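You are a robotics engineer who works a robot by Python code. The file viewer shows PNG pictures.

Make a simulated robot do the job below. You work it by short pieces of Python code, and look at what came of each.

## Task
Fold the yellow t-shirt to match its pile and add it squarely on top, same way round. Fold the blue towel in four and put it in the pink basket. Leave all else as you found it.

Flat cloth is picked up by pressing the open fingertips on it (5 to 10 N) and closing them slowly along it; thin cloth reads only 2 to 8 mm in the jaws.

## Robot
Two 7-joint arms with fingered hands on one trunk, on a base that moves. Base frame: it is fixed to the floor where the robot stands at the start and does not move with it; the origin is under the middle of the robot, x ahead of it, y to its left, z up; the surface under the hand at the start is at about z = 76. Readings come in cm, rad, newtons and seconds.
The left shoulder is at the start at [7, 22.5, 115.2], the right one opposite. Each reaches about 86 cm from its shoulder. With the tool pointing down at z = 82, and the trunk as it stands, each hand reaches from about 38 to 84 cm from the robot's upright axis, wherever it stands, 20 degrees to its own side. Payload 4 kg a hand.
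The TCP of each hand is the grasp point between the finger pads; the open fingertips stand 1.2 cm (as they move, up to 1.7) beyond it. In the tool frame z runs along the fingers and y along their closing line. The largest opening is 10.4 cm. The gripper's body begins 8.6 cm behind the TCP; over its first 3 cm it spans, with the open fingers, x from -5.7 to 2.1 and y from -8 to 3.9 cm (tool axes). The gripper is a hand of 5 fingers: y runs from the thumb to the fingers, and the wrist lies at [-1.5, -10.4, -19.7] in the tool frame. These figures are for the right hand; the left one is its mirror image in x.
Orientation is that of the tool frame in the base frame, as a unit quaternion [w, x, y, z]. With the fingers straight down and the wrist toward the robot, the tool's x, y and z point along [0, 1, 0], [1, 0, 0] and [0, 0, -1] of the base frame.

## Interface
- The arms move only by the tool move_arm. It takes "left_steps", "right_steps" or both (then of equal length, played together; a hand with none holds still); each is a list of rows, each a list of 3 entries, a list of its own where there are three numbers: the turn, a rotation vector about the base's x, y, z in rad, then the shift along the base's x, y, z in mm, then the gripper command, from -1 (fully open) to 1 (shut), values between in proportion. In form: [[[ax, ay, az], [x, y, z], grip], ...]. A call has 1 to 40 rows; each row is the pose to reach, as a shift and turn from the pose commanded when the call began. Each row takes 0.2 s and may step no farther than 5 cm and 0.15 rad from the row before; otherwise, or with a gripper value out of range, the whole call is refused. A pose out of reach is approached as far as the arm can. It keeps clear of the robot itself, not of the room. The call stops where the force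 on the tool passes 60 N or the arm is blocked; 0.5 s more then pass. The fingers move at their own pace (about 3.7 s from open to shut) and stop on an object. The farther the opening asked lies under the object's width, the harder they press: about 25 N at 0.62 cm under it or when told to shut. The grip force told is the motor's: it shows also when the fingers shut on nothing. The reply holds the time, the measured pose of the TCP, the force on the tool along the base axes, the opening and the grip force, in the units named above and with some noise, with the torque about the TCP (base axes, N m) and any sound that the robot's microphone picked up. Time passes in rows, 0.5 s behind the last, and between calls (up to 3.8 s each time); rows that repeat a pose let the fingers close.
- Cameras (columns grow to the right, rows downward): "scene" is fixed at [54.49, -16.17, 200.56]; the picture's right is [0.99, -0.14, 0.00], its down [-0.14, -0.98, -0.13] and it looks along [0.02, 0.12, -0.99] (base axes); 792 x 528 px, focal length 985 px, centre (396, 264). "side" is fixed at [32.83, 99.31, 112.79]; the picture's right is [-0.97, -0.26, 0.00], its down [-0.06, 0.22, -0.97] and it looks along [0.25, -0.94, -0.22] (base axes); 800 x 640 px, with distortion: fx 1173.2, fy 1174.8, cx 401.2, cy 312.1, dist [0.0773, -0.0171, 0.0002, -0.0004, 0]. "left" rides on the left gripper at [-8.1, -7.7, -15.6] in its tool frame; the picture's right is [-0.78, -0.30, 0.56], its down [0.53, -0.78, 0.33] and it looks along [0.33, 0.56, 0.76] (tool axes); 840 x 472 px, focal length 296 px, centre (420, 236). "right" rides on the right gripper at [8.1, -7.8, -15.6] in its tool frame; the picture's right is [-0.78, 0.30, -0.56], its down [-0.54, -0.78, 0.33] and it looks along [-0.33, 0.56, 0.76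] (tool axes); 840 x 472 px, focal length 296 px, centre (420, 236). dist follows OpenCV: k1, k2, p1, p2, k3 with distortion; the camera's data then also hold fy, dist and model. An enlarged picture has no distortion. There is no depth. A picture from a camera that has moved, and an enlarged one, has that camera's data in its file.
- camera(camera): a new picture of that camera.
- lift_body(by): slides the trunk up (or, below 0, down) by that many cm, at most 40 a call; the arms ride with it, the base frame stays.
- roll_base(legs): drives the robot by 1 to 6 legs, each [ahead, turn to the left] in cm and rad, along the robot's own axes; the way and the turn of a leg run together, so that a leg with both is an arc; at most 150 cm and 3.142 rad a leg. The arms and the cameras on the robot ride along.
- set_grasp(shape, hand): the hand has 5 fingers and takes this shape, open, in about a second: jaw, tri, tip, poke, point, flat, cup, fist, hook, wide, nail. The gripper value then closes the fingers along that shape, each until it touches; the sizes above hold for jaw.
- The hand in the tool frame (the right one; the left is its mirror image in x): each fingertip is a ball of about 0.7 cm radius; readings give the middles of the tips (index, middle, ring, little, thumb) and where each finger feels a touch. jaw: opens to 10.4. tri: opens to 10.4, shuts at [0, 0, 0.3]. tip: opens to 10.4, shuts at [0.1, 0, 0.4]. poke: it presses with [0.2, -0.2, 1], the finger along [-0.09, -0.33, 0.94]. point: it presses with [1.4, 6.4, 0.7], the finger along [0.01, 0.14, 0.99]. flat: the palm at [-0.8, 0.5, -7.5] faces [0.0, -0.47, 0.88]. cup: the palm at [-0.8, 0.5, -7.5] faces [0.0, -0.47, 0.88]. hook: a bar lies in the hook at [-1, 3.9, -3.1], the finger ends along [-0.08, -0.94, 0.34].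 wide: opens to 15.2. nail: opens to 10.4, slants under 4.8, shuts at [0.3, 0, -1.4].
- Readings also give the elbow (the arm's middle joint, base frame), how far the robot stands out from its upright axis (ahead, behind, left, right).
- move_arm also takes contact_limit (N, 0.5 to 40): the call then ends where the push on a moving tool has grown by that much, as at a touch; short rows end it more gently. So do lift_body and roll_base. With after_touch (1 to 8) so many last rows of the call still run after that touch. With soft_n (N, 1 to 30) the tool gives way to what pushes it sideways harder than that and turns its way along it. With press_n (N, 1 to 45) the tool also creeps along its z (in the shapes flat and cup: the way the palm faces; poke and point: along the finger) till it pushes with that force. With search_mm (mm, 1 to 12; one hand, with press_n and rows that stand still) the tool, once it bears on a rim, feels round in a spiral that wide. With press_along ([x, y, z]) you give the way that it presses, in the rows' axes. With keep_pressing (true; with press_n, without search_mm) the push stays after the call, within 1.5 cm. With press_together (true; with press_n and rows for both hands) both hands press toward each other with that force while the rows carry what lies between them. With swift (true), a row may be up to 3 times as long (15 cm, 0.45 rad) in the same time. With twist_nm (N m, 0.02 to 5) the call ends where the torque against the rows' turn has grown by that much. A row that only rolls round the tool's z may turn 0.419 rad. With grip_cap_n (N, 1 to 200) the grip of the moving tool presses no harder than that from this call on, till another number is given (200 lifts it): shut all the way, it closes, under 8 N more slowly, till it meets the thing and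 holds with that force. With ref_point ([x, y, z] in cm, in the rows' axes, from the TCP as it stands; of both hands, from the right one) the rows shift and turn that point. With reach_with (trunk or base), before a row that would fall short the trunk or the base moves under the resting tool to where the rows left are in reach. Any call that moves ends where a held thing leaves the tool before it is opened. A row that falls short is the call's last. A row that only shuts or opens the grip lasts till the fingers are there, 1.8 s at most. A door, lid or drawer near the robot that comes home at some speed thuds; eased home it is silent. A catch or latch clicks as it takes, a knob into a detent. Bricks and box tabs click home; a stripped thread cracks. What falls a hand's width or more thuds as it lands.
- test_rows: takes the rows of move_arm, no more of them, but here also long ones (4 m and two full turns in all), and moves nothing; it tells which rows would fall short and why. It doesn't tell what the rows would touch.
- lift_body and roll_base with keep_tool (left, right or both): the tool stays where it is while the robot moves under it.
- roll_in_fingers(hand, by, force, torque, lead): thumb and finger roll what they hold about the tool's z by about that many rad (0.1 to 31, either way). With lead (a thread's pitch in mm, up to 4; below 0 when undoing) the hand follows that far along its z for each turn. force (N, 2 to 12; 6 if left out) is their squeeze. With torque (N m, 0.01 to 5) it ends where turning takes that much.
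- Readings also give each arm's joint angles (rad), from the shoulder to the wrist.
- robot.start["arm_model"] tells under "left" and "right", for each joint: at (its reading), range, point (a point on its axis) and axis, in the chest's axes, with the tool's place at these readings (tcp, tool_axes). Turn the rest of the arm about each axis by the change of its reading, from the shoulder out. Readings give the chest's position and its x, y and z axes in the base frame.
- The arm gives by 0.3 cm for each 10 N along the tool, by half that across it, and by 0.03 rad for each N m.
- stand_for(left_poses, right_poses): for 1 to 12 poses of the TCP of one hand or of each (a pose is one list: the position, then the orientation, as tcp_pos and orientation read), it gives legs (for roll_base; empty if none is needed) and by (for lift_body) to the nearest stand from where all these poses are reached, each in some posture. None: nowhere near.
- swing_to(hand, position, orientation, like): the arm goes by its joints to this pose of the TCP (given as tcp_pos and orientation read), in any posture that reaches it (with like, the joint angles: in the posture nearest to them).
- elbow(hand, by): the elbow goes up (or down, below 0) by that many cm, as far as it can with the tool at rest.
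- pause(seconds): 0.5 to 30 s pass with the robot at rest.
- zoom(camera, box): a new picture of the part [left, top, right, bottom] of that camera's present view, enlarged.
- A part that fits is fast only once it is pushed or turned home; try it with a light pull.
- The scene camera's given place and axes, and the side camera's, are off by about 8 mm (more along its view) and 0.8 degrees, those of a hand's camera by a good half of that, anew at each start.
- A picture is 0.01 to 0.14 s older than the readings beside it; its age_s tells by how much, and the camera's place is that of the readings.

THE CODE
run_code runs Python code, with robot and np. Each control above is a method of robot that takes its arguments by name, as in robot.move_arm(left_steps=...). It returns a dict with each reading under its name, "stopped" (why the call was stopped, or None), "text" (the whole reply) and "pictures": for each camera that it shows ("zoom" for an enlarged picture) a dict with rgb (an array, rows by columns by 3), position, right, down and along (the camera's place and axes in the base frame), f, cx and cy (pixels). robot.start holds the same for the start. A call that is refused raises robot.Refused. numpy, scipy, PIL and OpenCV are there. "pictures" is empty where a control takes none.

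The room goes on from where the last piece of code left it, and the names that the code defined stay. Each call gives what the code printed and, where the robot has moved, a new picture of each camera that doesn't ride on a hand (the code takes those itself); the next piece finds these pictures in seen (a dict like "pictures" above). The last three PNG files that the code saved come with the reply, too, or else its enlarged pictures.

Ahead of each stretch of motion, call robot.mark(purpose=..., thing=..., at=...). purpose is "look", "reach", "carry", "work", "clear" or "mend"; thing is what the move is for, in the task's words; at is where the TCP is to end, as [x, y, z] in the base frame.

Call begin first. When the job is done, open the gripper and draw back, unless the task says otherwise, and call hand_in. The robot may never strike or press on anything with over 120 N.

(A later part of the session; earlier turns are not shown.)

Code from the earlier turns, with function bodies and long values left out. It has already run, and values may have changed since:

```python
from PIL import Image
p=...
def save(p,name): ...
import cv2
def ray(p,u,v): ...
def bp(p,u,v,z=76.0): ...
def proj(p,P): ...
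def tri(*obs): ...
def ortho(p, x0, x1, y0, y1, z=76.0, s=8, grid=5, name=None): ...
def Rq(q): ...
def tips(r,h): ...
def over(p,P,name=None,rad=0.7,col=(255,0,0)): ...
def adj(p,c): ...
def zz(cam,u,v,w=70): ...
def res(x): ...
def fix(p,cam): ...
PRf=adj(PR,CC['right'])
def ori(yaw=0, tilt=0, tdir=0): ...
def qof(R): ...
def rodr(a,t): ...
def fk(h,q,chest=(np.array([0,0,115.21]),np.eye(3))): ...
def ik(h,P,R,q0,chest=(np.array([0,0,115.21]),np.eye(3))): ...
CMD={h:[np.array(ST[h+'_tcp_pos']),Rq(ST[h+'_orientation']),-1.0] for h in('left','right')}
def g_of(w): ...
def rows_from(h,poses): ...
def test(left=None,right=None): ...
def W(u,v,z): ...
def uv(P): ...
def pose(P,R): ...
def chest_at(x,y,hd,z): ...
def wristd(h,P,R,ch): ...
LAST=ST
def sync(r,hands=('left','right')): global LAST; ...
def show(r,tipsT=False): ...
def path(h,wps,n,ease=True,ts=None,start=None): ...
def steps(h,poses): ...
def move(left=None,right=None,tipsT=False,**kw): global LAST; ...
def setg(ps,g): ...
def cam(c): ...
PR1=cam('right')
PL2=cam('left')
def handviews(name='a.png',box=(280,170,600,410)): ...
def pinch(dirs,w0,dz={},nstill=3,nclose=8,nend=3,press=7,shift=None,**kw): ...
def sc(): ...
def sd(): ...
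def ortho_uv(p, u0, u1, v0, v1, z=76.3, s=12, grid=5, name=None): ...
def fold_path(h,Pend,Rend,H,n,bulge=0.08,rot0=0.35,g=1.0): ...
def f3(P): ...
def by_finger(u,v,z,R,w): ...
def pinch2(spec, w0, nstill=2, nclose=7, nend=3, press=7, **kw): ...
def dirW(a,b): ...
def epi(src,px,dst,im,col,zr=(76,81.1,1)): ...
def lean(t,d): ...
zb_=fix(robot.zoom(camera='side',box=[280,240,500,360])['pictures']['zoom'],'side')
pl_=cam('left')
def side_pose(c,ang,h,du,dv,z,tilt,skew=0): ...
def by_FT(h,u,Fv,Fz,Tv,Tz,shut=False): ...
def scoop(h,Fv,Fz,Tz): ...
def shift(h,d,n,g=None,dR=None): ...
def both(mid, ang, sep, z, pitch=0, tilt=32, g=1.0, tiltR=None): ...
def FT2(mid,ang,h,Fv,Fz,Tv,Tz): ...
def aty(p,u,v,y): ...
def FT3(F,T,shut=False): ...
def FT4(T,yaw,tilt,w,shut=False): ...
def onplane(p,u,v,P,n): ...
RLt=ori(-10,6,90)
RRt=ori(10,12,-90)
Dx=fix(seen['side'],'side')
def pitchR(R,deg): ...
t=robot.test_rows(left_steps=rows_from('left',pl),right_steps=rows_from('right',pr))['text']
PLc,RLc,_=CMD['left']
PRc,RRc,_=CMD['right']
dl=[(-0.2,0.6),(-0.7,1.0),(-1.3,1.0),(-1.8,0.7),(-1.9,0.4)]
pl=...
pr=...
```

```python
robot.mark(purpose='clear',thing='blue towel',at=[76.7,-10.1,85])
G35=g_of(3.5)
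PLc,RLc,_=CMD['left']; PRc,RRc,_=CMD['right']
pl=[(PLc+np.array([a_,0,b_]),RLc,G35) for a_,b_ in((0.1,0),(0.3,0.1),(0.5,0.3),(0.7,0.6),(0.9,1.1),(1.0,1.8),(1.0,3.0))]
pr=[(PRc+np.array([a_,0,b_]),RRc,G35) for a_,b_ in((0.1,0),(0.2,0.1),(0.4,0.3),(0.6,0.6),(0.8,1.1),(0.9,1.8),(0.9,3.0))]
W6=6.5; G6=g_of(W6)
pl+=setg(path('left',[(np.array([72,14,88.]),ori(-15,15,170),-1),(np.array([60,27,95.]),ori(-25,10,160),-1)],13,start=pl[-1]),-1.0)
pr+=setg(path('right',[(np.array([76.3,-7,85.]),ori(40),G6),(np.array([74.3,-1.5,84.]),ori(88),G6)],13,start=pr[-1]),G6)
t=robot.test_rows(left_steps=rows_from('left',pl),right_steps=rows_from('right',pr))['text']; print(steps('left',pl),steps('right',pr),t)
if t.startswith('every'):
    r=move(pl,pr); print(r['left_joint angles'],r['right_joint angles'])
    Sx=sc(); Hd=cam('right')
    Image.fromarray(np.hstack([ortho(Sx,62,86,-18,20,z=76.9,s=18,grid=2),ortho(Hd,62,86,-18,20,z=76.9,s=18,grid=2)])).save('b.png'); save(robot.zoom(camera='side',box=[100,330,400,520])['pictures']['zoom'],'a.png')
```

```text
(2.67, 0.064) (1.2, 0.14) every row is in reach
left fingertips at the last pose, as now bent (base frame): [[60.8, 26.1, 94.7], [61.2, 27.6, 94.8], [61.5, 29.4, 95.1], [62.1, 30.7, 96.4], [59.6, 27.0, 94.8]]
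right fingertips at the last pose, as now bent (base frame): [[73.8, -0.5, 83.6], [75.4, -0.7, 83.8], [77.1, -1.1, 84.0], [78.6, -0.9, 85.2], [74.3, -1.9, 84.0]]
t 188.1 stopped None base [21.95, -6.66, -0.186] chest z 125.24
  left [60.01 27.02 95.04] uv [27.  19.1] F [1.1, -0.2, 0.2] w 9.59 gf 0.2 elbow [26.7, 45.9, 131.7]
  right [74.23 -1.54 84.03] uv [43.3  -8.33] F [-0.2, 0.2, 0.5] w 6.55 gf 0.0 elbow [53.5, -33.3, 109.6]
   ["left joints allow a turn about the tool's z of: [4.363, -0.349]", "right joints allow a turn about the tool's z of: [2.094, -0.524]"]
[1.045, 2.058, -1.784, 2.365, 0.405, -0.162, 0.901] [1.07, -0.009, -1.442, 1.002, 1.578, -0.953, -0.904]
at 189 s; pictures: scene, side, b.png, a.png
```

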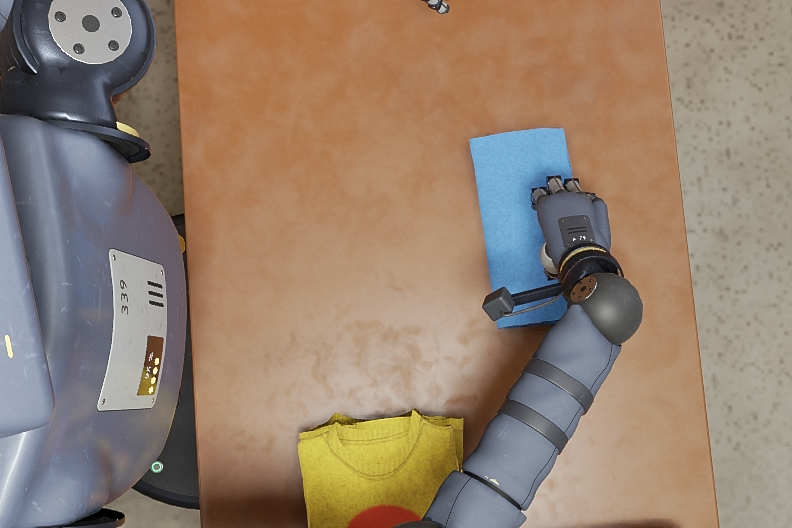

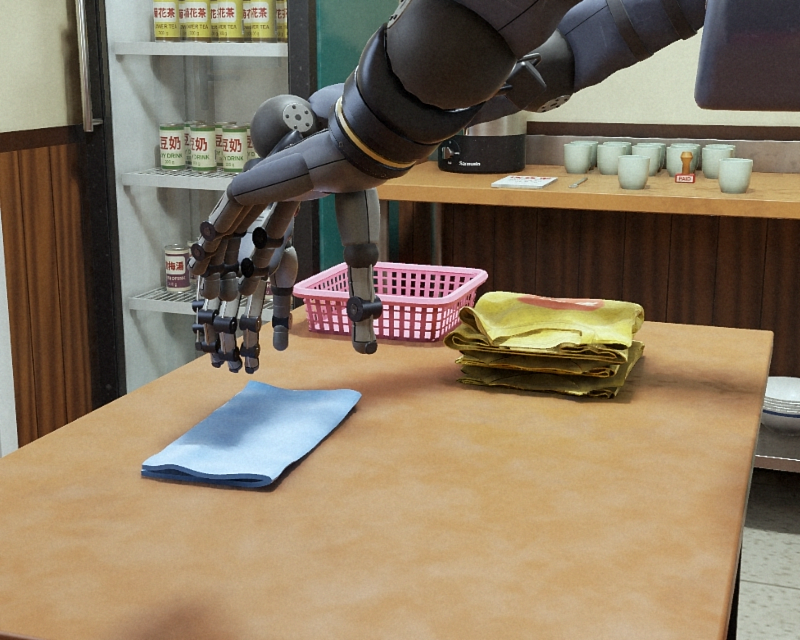

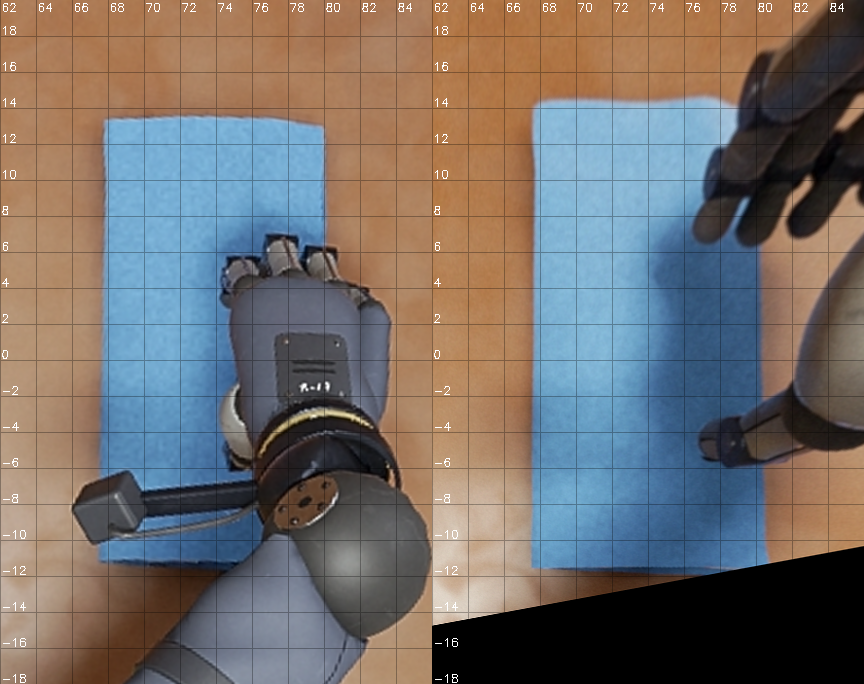

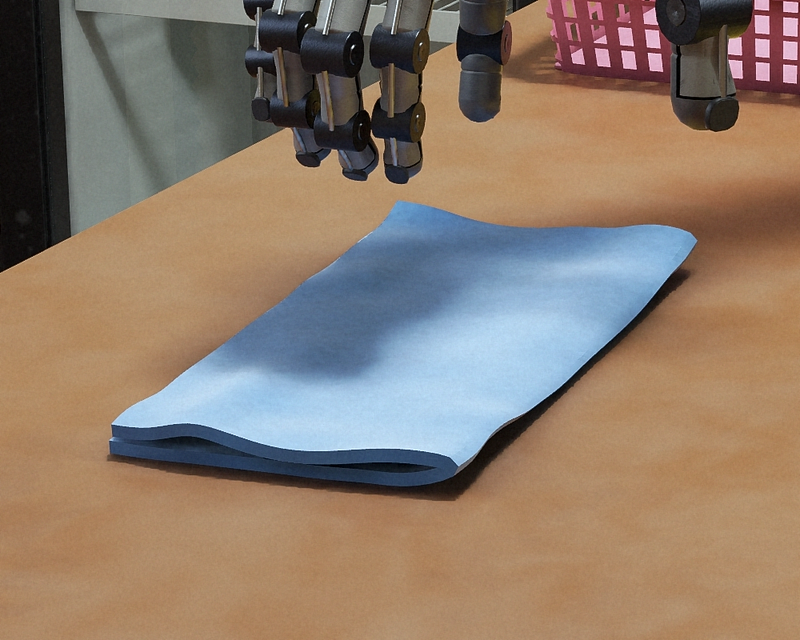

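```python
import inspect
print(CMD)
ps=sd(); save(ps,'side_now.png')
pr=cam('right'); save(pr,'right_now.png')
pc=sc(); save(pc,'scene_now.png')
```

```text
{'left': [array([60., 27., 95.]), Rotation.from_matrix(array([[ 0.42,  0.89,  0.16],
                            [ 0.91, -0.42, -0.06],
                            [ 0.02,  0.17, -0.98]])), -1.0], 'right': [array([74.3, -1.5, 84. ]), Rotation.from_matrix(array([[-1.  ,  0.03,  0.  ],
                            [ 0.03,  1.  ,  0.  ],
                            [ 0.  ,  0.  , -1.  ]])), -0.25]}
at 191 s; pictures: side_now.png, right_now.png, scene_now.png
```

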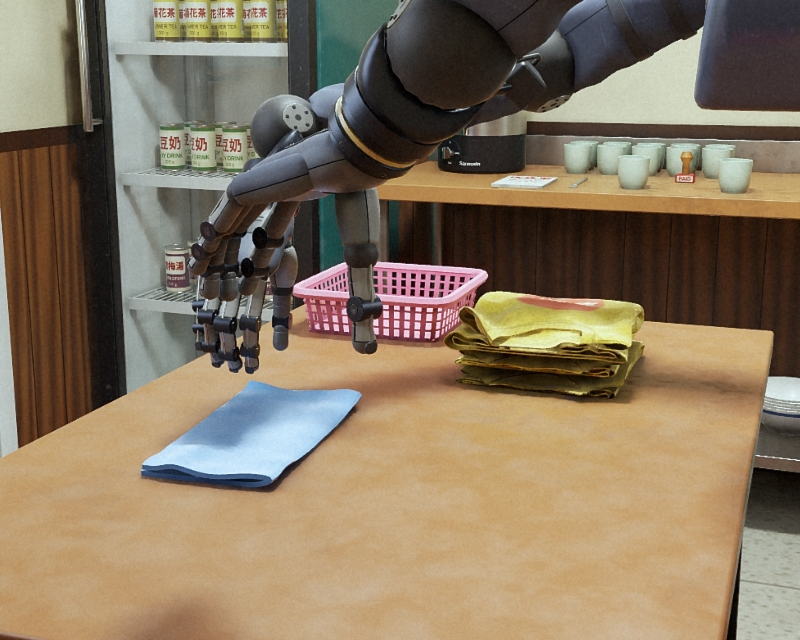

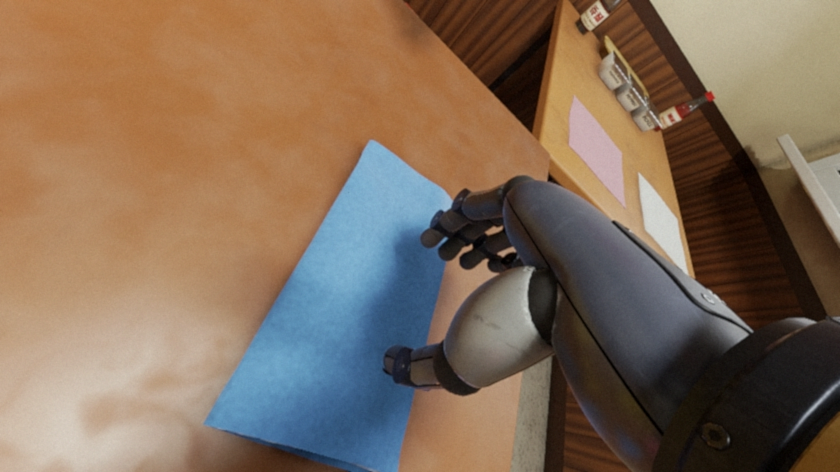

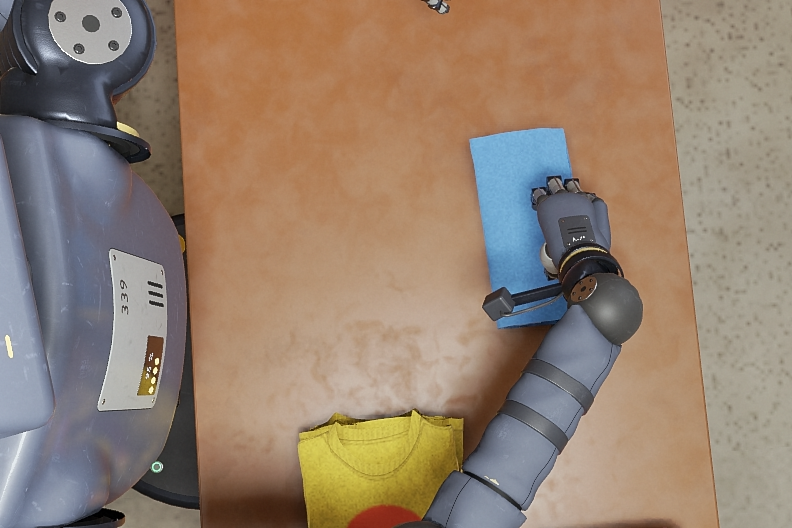

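```python
z=robot.zoom(camera='side',box=[270,220,510,380])['pictures']['zoom']; zb=fix(z,'side'); save(z,'zb.png')
pl=cam('left'); save(pl,'left_now.png')
print(z['rgb'].shape, z['f'],z['cx'],z['cy'])
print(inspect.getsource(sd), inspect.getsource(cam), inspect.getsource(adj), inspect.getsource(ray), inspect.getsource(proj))
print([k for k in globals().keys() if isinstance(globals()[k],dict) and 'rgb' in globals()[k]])
```

```text
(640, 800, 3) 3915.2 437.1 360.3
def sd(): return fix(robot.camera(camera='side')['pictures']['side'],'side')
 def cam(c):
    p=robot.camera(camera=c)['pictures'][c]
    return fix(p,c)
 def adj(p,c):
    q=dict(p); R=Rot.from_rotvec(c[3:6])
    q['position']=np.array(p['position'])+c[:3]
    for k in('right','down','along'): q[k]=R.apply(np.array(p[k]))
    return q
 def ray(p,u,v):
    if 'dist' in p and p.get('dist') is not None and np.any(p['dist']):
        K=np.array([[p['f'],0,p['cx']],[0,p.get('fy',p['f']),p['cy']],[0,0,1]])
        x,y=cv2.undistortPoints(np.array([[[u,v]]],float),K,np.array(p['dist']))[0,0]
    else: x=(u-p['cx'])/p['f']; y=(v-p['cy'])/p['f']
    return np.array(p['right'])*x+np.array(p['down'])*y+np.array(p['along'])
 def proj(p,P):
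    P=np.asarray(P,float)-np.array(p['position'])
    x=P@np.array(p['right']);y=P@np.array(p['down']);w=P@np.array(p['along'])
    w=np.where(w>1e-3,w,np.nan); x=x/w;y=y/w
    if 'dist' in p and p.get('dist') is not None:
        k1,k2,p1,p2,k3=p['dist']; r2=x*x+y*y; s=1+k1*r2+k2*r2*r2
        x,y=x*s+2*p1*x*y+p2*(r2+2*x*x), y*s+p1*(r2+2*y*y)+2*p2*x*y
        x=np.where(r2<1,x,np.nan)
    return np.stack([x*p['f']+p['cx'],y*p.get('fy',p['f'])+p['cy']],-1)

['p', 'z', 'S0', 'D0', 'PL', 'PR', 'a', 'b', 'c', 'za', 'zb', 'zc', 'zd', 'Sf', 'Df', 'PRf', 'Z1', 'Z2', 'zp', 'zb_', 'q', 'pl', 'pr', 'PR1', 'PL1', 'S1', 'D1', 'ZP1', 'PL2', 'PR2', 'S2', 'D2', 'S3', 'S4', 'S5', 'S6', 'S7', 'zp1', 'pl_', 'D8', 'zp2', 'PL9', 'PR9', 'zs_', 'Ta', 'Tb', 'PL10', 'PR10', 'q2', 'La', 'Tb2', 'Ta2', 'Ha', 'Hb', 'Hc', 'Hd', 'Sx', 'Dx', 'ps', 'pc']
at 194 s; pictures: zb.png, left_now.png
```

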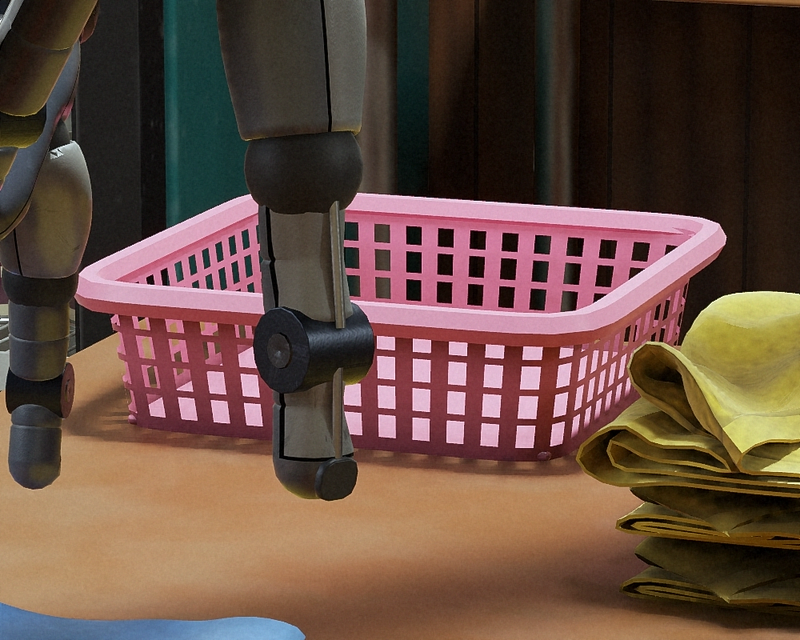

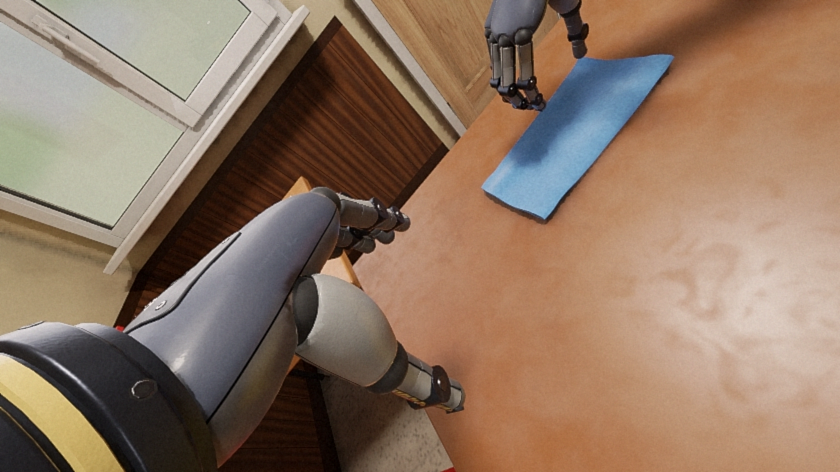

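```python
def pinkmask(rgb):
    a=np.asarray(rgb).astype(np.uint8); h=cv2.cvtColor(a,cv2.COLOR_RGB2HSV)
    return ((h[...,0]>158)&(h[...,0]<177)&(h[...,1]>70)&(h[...,2]>110))
for k in [k for k in list(globals().keys()) if isinstance(globals()[k],dict) and 'rgb' in globals()[k]]:
    p_=globals()[k]; m=pinkmask(p_['rgb']); uv=proj(p_,np.array([74,-46,80.]))
    H,W=m.shape
    if 0<uv[0]<W and 0<uv[1]<H: print(k,m.sum(),np.round(p_['position'],1),round(p_['f']),np.round(uv))
```

```text
p 5162 [ 32.8  99.3 112.8] 1173 [385. 297.]
z 34646 [ 32.8  99.3 112.8] 3915 [384. 310.]
D0 5162 [ 32.8  99.3 112.8] 1173 [385. 297.]
PR 877 [ 46.6 -19.8 106.8] 296 [511. 247.]
zb 34646 [ 32.9  99.8 112.9] 3915 [411. 305.]
Df 5162 [ 32.9  99.8 112.9] 1173 [394. 295.]
PRf 877 [ 46.6 -20.  106.6] 296 [510. 246.]
Z2 1867 [ 46.6 -20.  106.6] 544 [787.  56.]
zb_ 62120 [ 32.9  99.8 112.9] 4270 [413. 303.]
PR1 2955 [ 57.9 -12.4 106.8] 296 [543. 384.]
D1 3165 [ 32.9  99.8 112.9] 1173 [394. 295.]
PL2 4016 [25.4  5.1 95.1] 296 [174. 214.]
D2 2417 [ 32.9  99.8 112.9] 1173 [394. 295.]
pl_ 2521 [33.1 30.7 97.8] 296 [260. 156.]
D8 4864 [ 32.9  99.8 112.9] 1173 [394. 295.]
PR9 449 [ 30.7 -20.5 100.7] 296 [492. 196.]
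PL10 74 [ 70.4  23.8 103.7] 296 [269. 246.]
Hb 21162 [ 32.9  99.8 112.9] 3359 [752. 273.]
Dx 4971 [ 32.9  99.8 112.9] 1173 [394. 295.]
ps 3927 [ 32.9  99.8 112.9] 1173 [394. 295.]
at 194 s; pictures: none, as the robot has not moved
```

```python
save(PR1,'a.png')
ims=[ortho(p_,55,95,-66,-26,z=83.3,s=12,grid=5) for p_ in (PR1,PL2,Dx,pl_)]
Image.fromarray(np.vstack([np.hstack(ims[:2]),np.hstack(ims[2:])])).save('b.png')
save(zb_,'c.png')
```

```text
at 194 s; pictures: a.png, b.png, c.png
```

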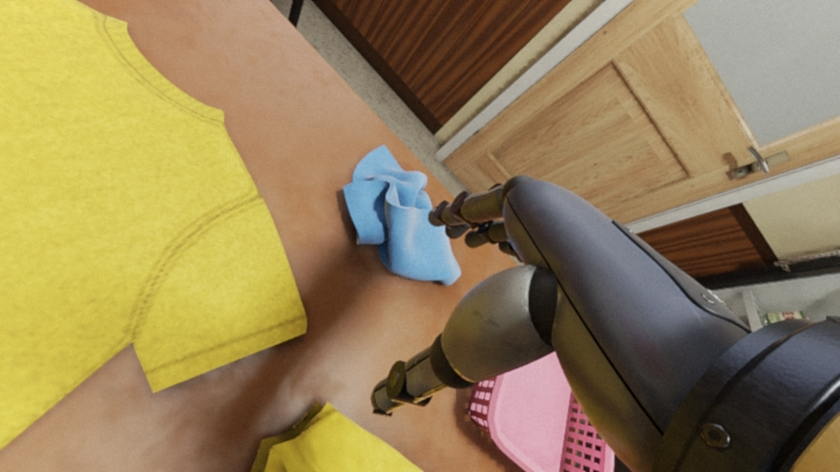

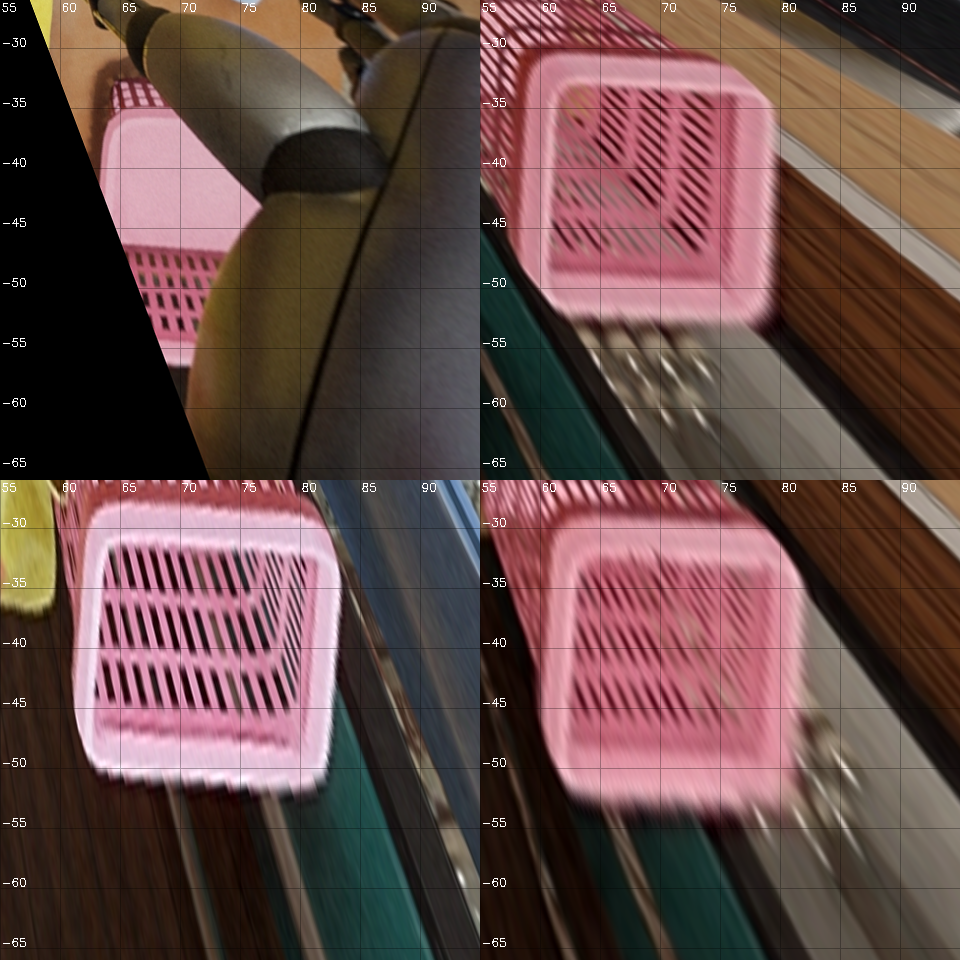

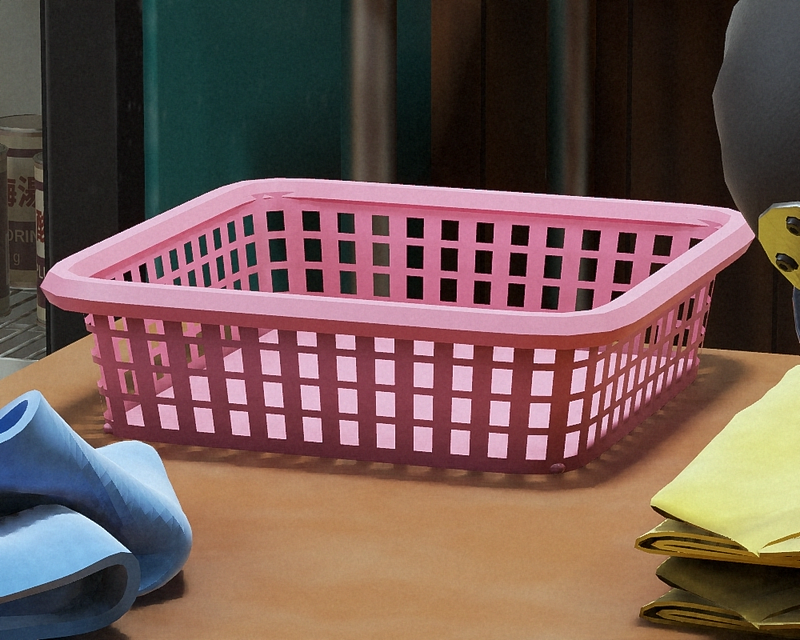

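```python
for zz,nm in((82.0,'a.png'),(81.5,'b.png')):
    ims=[ortho(p_,55,95,-66,-26,z=zz,s=12,grid=5) for p_ in (PR1,PL2,zb_,pl_)]
    Image.fromarray(np.vstack([np.hstack(ims[:2]),np.hstack(ims[2:])])).save(nm)
ims=[ortho(p_,55,95,-66,-26,z=76.2,s=12,grid=5) for p_ in (PR1,PL2,zb_,PRf)]
Image.fromarray(np.vstack([np.hstack(ims[:2]),np.hstack(ims[2:])])).save('c.png')
```

```text
at 194 s; pictures: a.png, b.png, c.png
```

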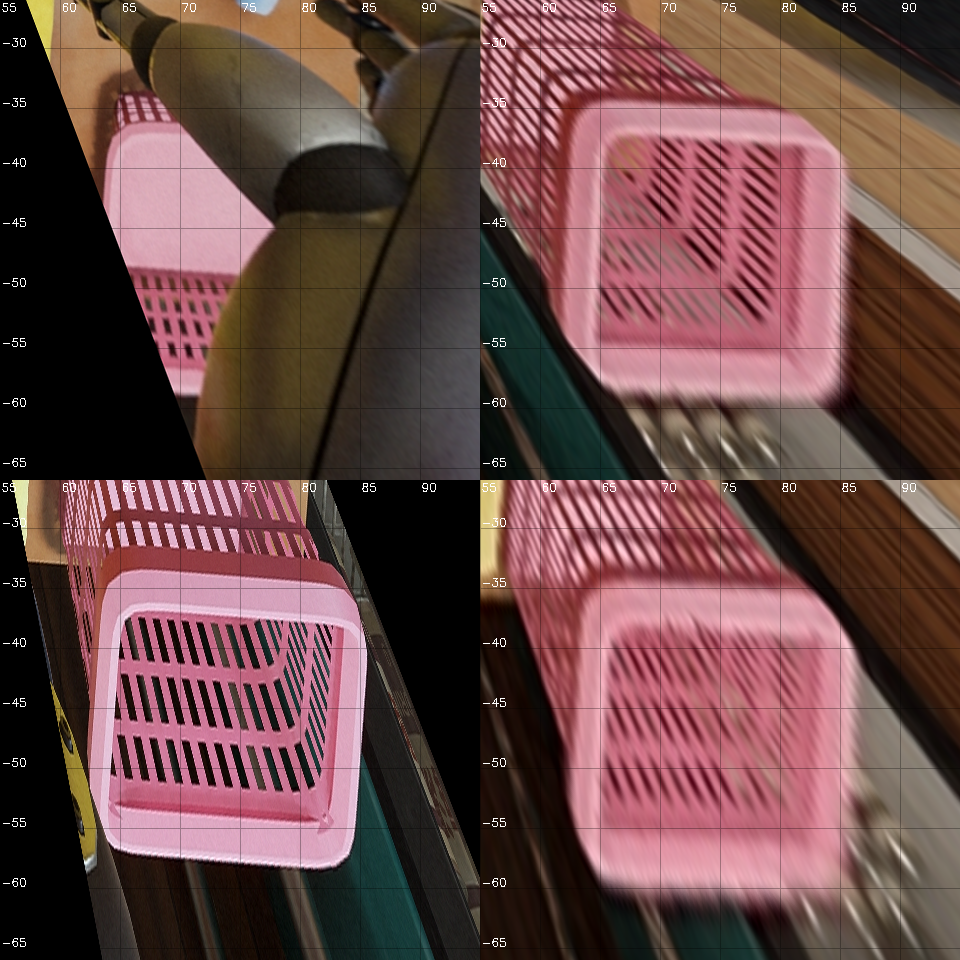

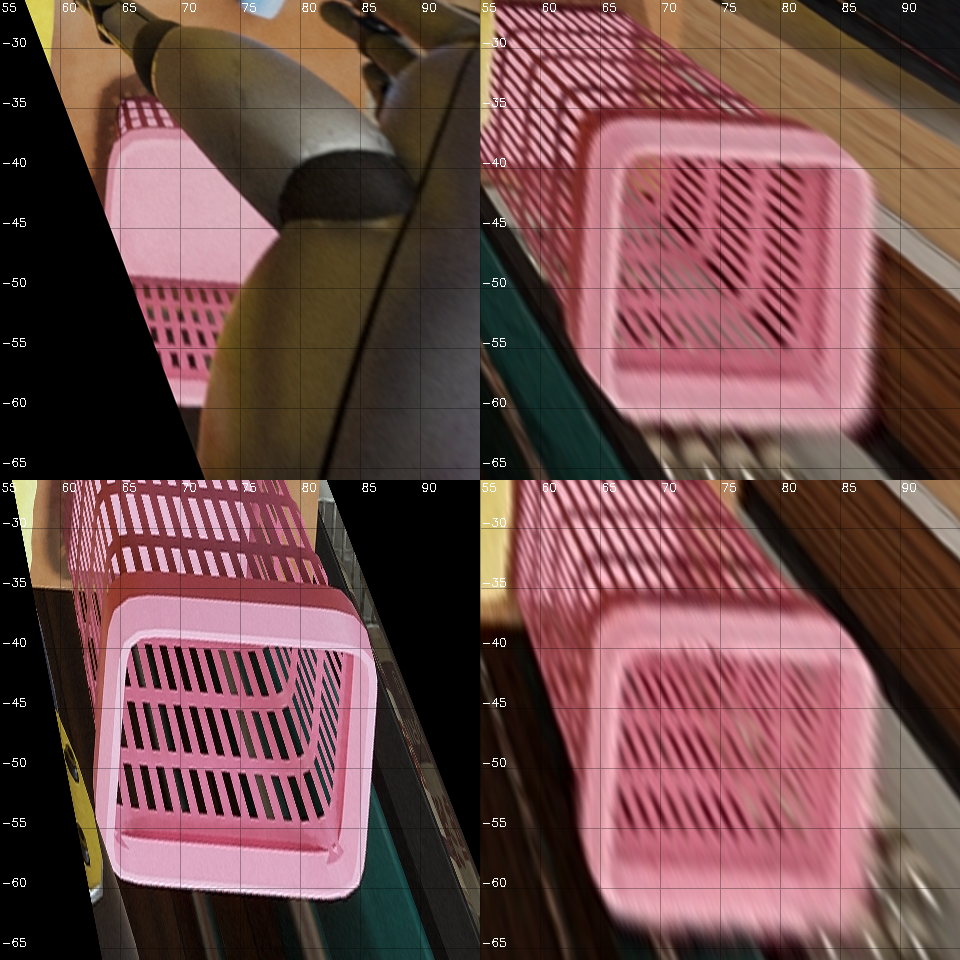

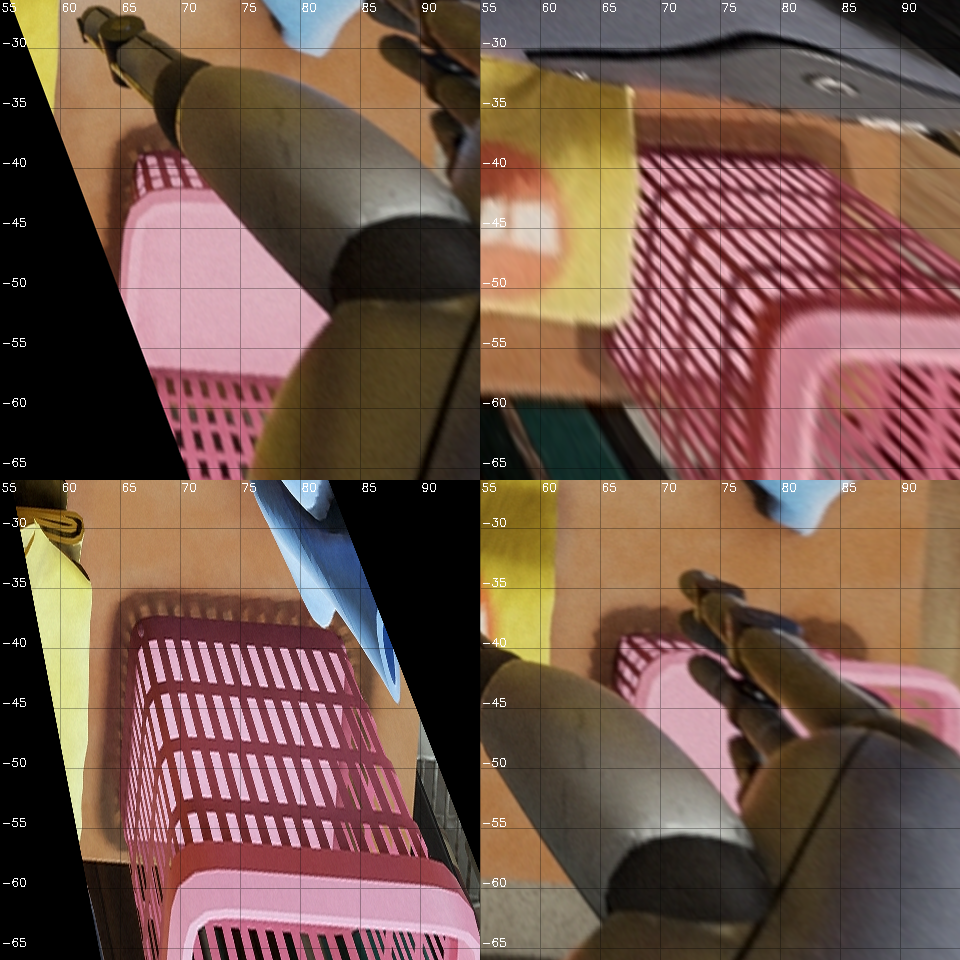

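```python
a=ortho(pc,62,88,-16,18,z=76.9,s=22,grid=2); b=ortho(pr,62,88,-16,18,z=76.9,s=22,grid=2)
Image.fromarray(np.hstack([a,b])).save('a.png')
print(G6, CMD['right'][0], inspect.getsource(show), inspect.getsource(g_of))
ps_=path('right',[(np.array([74.1,0.6,78.0]),ori(90),G6),(np.array([73.5,-1,90]),ori(88),1),(np.array([72,-25,94]),ori(45),1),(np.array([69.5,-48,92]),ori(-3,10,0),1),(np.array([70,-48,85]),ori(-3,20,0),1),(np.array([77,-48.3,79]),ori(-3,28,0),1)],40)
print(steps('right',ps_)); test(right=ps_)
```

```text
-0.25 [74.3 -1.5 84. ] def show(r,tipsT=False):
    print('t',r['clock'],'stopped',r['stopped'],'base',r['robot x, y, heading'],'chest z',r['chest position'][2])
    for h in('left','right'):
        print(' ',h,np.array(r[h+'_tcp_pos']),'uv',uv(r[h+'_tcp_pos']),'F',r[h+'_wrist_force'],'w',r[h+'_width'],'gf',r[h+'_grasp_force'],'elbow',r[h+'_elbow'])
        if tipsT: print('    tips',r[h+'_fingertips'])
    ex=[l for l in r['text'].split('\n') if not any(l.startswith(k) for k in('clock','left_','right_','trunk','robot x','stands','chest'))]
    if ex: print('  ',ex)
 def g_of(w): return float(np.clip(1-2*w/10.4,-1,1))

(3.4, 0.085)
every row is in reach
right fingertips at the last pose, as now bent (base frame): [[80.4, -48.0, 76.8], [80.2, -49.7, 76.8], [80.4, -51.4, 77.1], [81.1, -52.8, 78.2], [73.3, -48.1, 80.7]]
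at 196 s; pictures: scene, side, a.png
```

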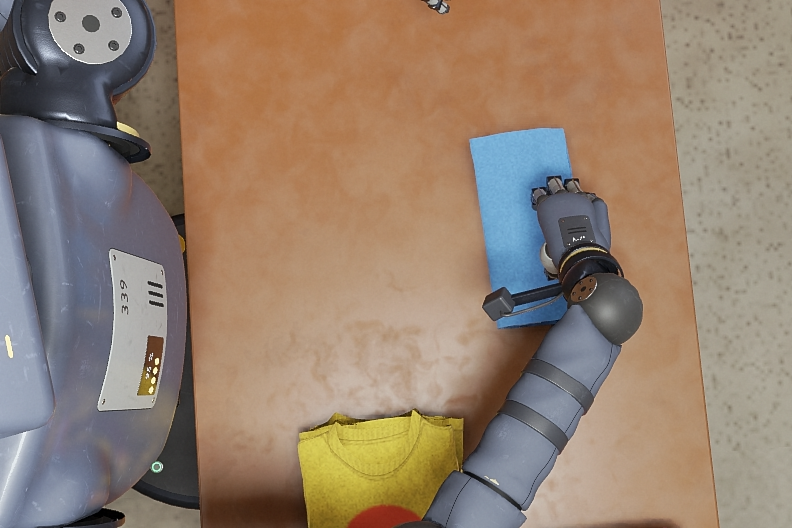

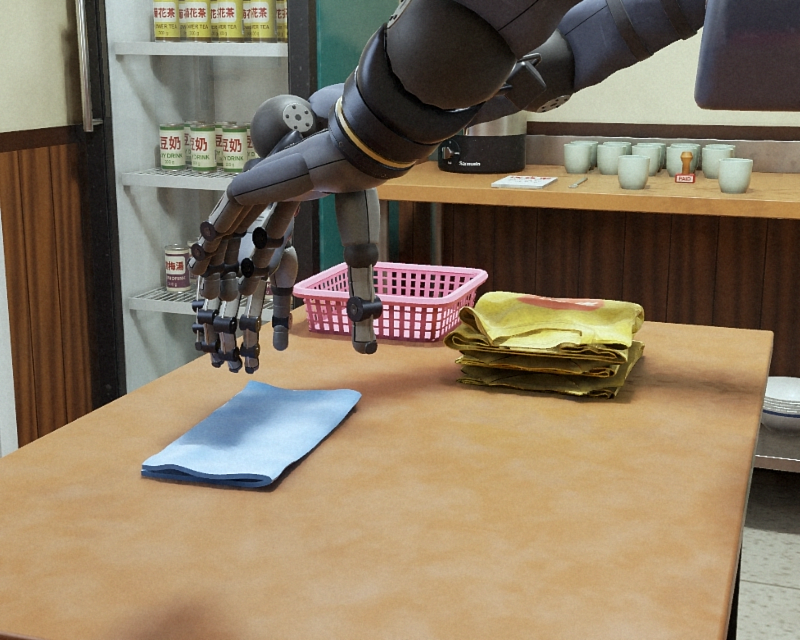

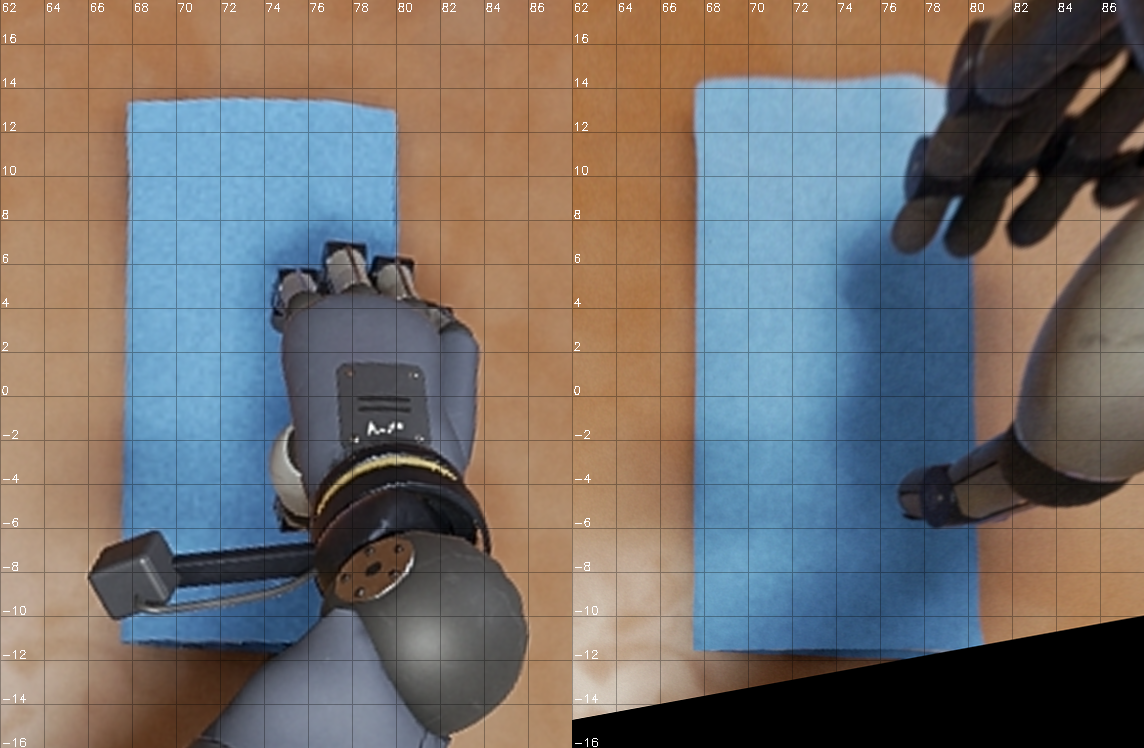

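```python
robot.mark(purpose='reach',thing='blue towel',at=[73.7,0.75,77.8])
ps_=path('right',[(np.array([73.8,0.5,80.5]),ori(90),G6),(np.array([73.7,0.75,78.1]),ori(90),G6)],6)
r=move(right=ps_,tipsT=True)
robot.mark(purpose='work',thing='blue towel',at=[73.7,0.75,77.8])
r=pinch2({'right':((0,1),0)},6.5,nstill=2,nclose=13,nend=3,press=8,grip_cap_n=14)
z=robot.zoom(camera='side',box=[120,300,400,510])['pictures']['zoom']; save(z,'a.png')
p=cam('right'); save(p,'b.png')
z=robot.zoom(camera='left',box=[450,10,720,240])['pictures']['zoom']; save(z,'c.png')
```

```text
t 197.3 stopped None base [21.95, -6.66, -0.186] chest z 125.16
Traceback (most recent call last):
  File "code88", line 3, in <module>
    r=move(right=ps_,tipsT=True)
  File "code11", line 39, in move
    show(r,tipsT); return r
    ~~~~^^^^^^^^^
  File "code11", line 10, in show
    print(' ',h,np.array(r[h+'_tcp_pos']),'uv',uv(r[h+'_tcp_pos']),'F',r[h+'_wrist_force'],'w',r[h+'_width'],'gf',r[h+'_grasp_force'],'elbow',r[h+'_elbow'])
                                               ~~^^^^^^^^^^^^^^^^^
TypeError: 'numpy.ndarray' object is not callable
at 197 s; pictures: scene, side
```

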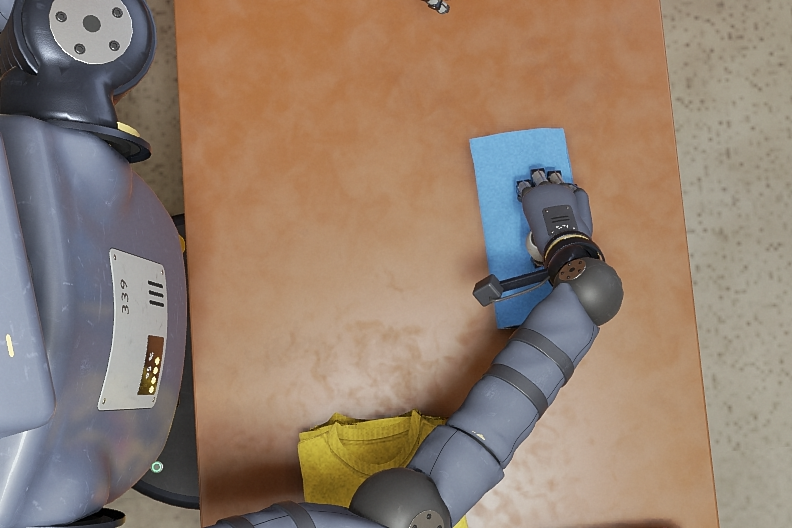

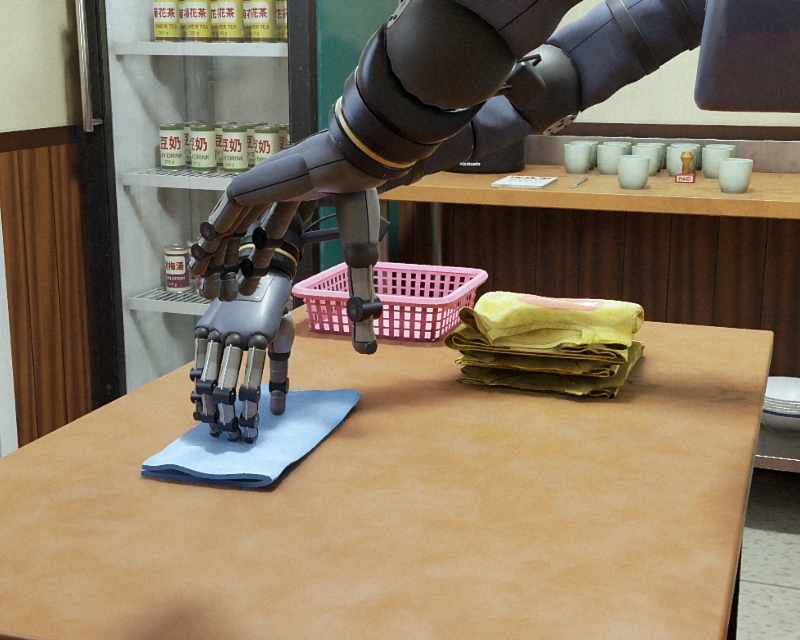

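```python
def show(r,tipsT=False):
    print('t',r['clock'],'stopped',r['stopped'],'base',r['robot x, y, heading'],'chest z',r['chest position'][2])
    for h in('right',):
        print(' ',h,np.array(r[h+'_tcp_pos']),'F',r[h+'_wrist_force'],'w',r[h+'_width'],'gf',r[h+'_grasp_force'],'elbow',r[h+'_elbow'])
        if tipsT: print('    tips',r[h+'_fingertips'])
    ex=[l for l in r['text'].split('\n') if not any(l.startswith(k) for k in('clock','left_','right_','trunk','robot x','stands','chest'))]
    if ex: print('  ',ex)
show(LAST,True); print(CMD['right'])
robot.mark(purpose='work',thing='blue towel',at=[73.7,0.75,77.8])
r=pinch2({'right':((0,1),0)},6.5,nstill=2,nclose=13,nend=3,press=8,grip_cap_n=14)
z=robot.zoom(camera='side',box=[120,300,400,510])['pictures']['zoom']; save(z,'a.png')
p=cam('right'); save(p,'b.png')
z=robot.zoom(camera='left',box=[450,10,720,240])['pictures']['zoom']; save(z,'c.png')
```

```text
t 197.3 stopped None base [21.95, -6.66, -0.186] chest z 125.16
  right [73.72  0.73 78.06] F [1.3, 0.7, 1.1] w 6.55 gf 0.0 elbow [52.4, -28.6, 107.5]
    tips [[0.54, 4.02, 0.45], [-1.12, 3.91, 0.35], [-2.79, 4.0, 0.1], [-4.31, 4.16, -1.14], [0.05, -4.13, 0.23]]
   ["right joints allow a turn about the tool's z of: [1.745, -0.175]"]
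[array([73.7 ,  0.75, 78.1 ]), Rotation.from_matrix(array([[-1.,  0.,  0.],
                            [ 0.,  1.,  0.],
                            [ 0.,  0., -1.]])), -0.25]
t 204.1 stopped None base [21.95, -6.66, -0.186] chest z 125.16
  right [73.72  0.93 77.65] F [1.3, 2.4, 8.2] w 1.6 gf 13.7 elbow [52.3, -28.1, 107.3]
    tips [[0.64, 1.44, 0.46], [-1.08, 1.47, 0.24], [-2.7, 1.04, 0.15], [-4.15, 1.1, -1.21], [0.04, -0.79, 0.04]]
   ["right joints allow a turn about the tool's z of: [1.745, -0.175]"]
at 205 s; pictures: scene, side, a.png, b.png, c.png
```

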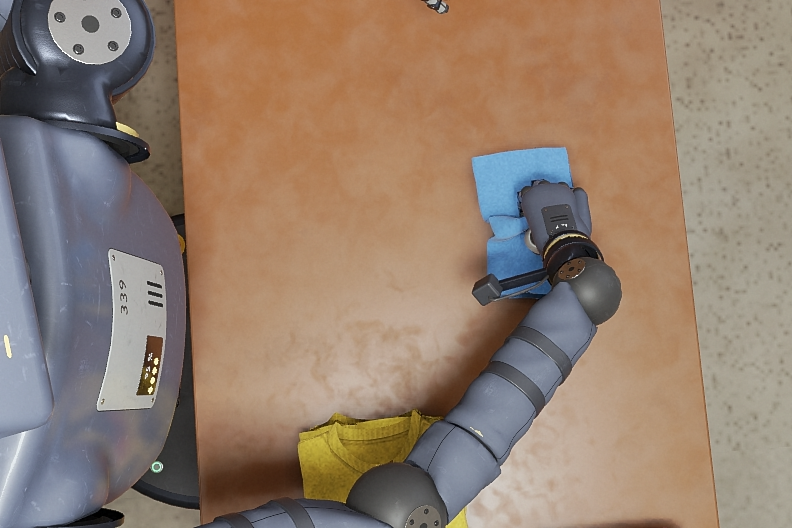

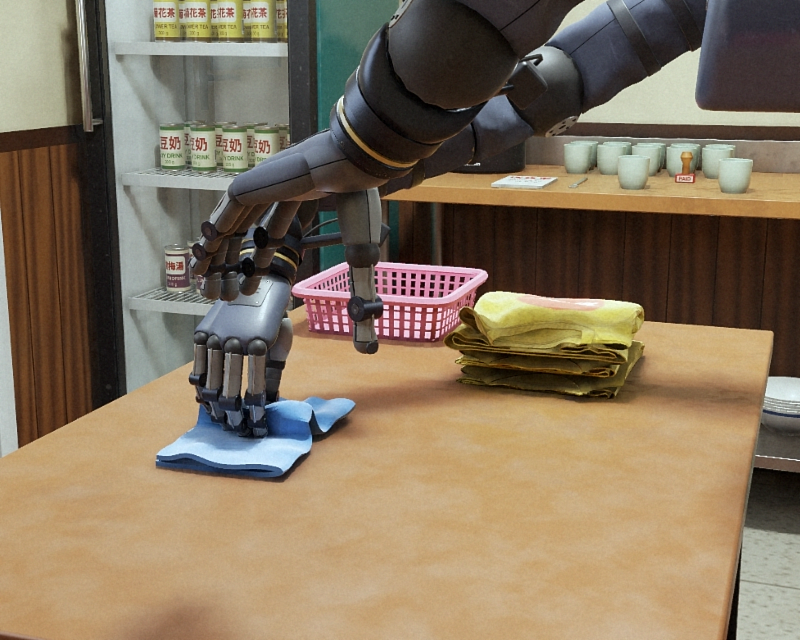

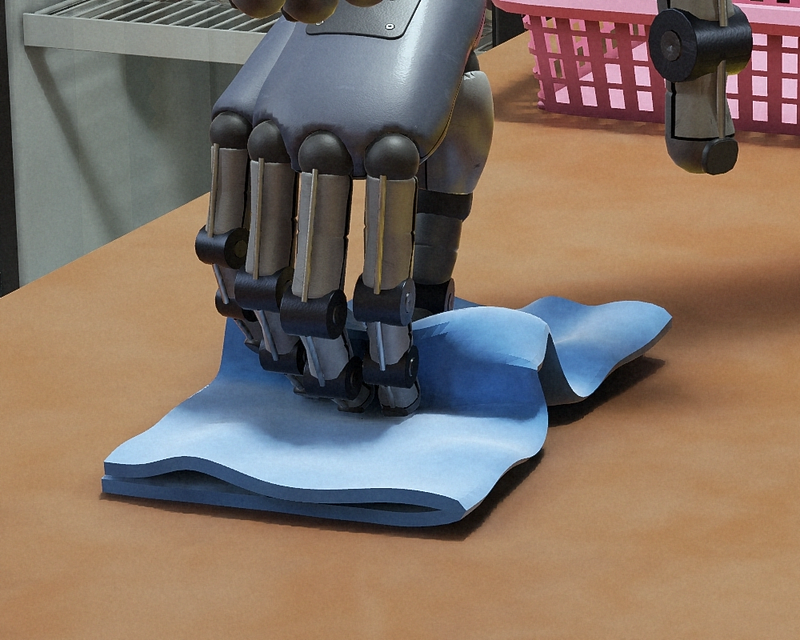

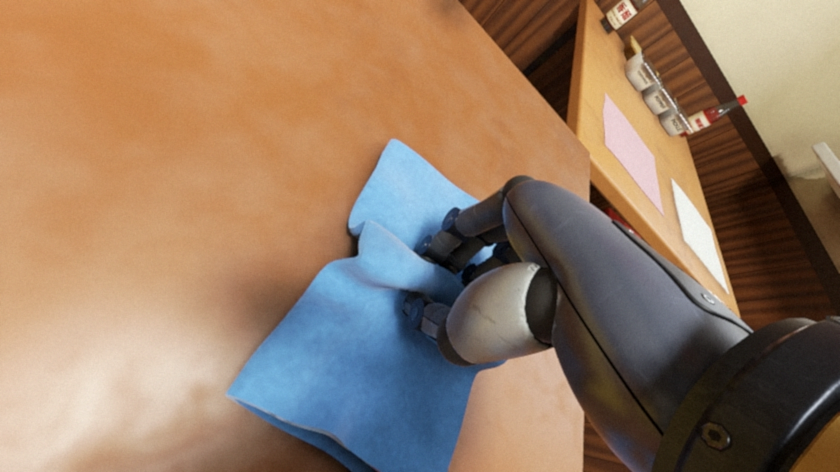

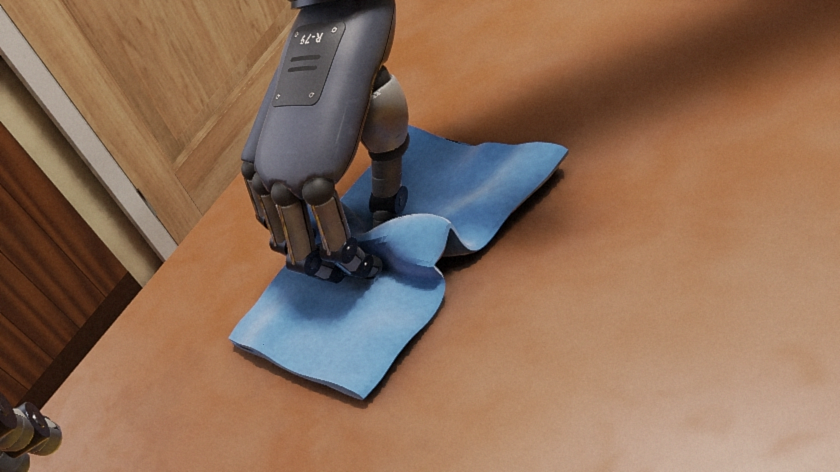

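```python
robot.mark(purpose='work',thing='blue towel',at=[73,-6,91])
P0=CMD['right'][0].copy(); print(P0)
ps_=path('right',[(np.array([73.7,0.8,84.0]),ori(90),1),(np.array([73.6,0.3,88.5]),ori(88),1),(np.array([73.0,-6,91]),ori(68),1)],14)
ps_=[(p_[0],p_[1],1.0) for p_ in ps_]
print(steps('right',ps_))
r=move(right=ps_,tipsT=True)
z=robot.zoom(camera='side',box=[150,220,430,430])['pictures']['zoom']; save(z,'a.png')
p=cam('right'); save(p,'b.png')
z=robot.zoom(camera='left',box=[420,0,720,200])['pictures']['zoom']; save(z,'c.png')
```

```text
[73.7   0.89 77.4 ]
(2.16, 0.062)
t 208.2 stopped None base [21.95, -6.66, -0.186] chest z 125.2
  right [73.01 -6.18 90.81] F [1.3, 1.5, 0.0] w 1.4 gf 13.5 elbow [52.9, -42.0, 112.9]
    tips [[0.61, 1.39, 0.42], [-1.08, 1.47, 0.24], [-2.69, 0.92, 0.11], [-4.34, 1.17, -1.29], [-0.09, -0.91, 0.12]]
   ["right joints allow a turn about the tool's z of: [2.618, -1.396]"]
at 209 s; pictures: scene, side, a.png, b.png, c.png
```

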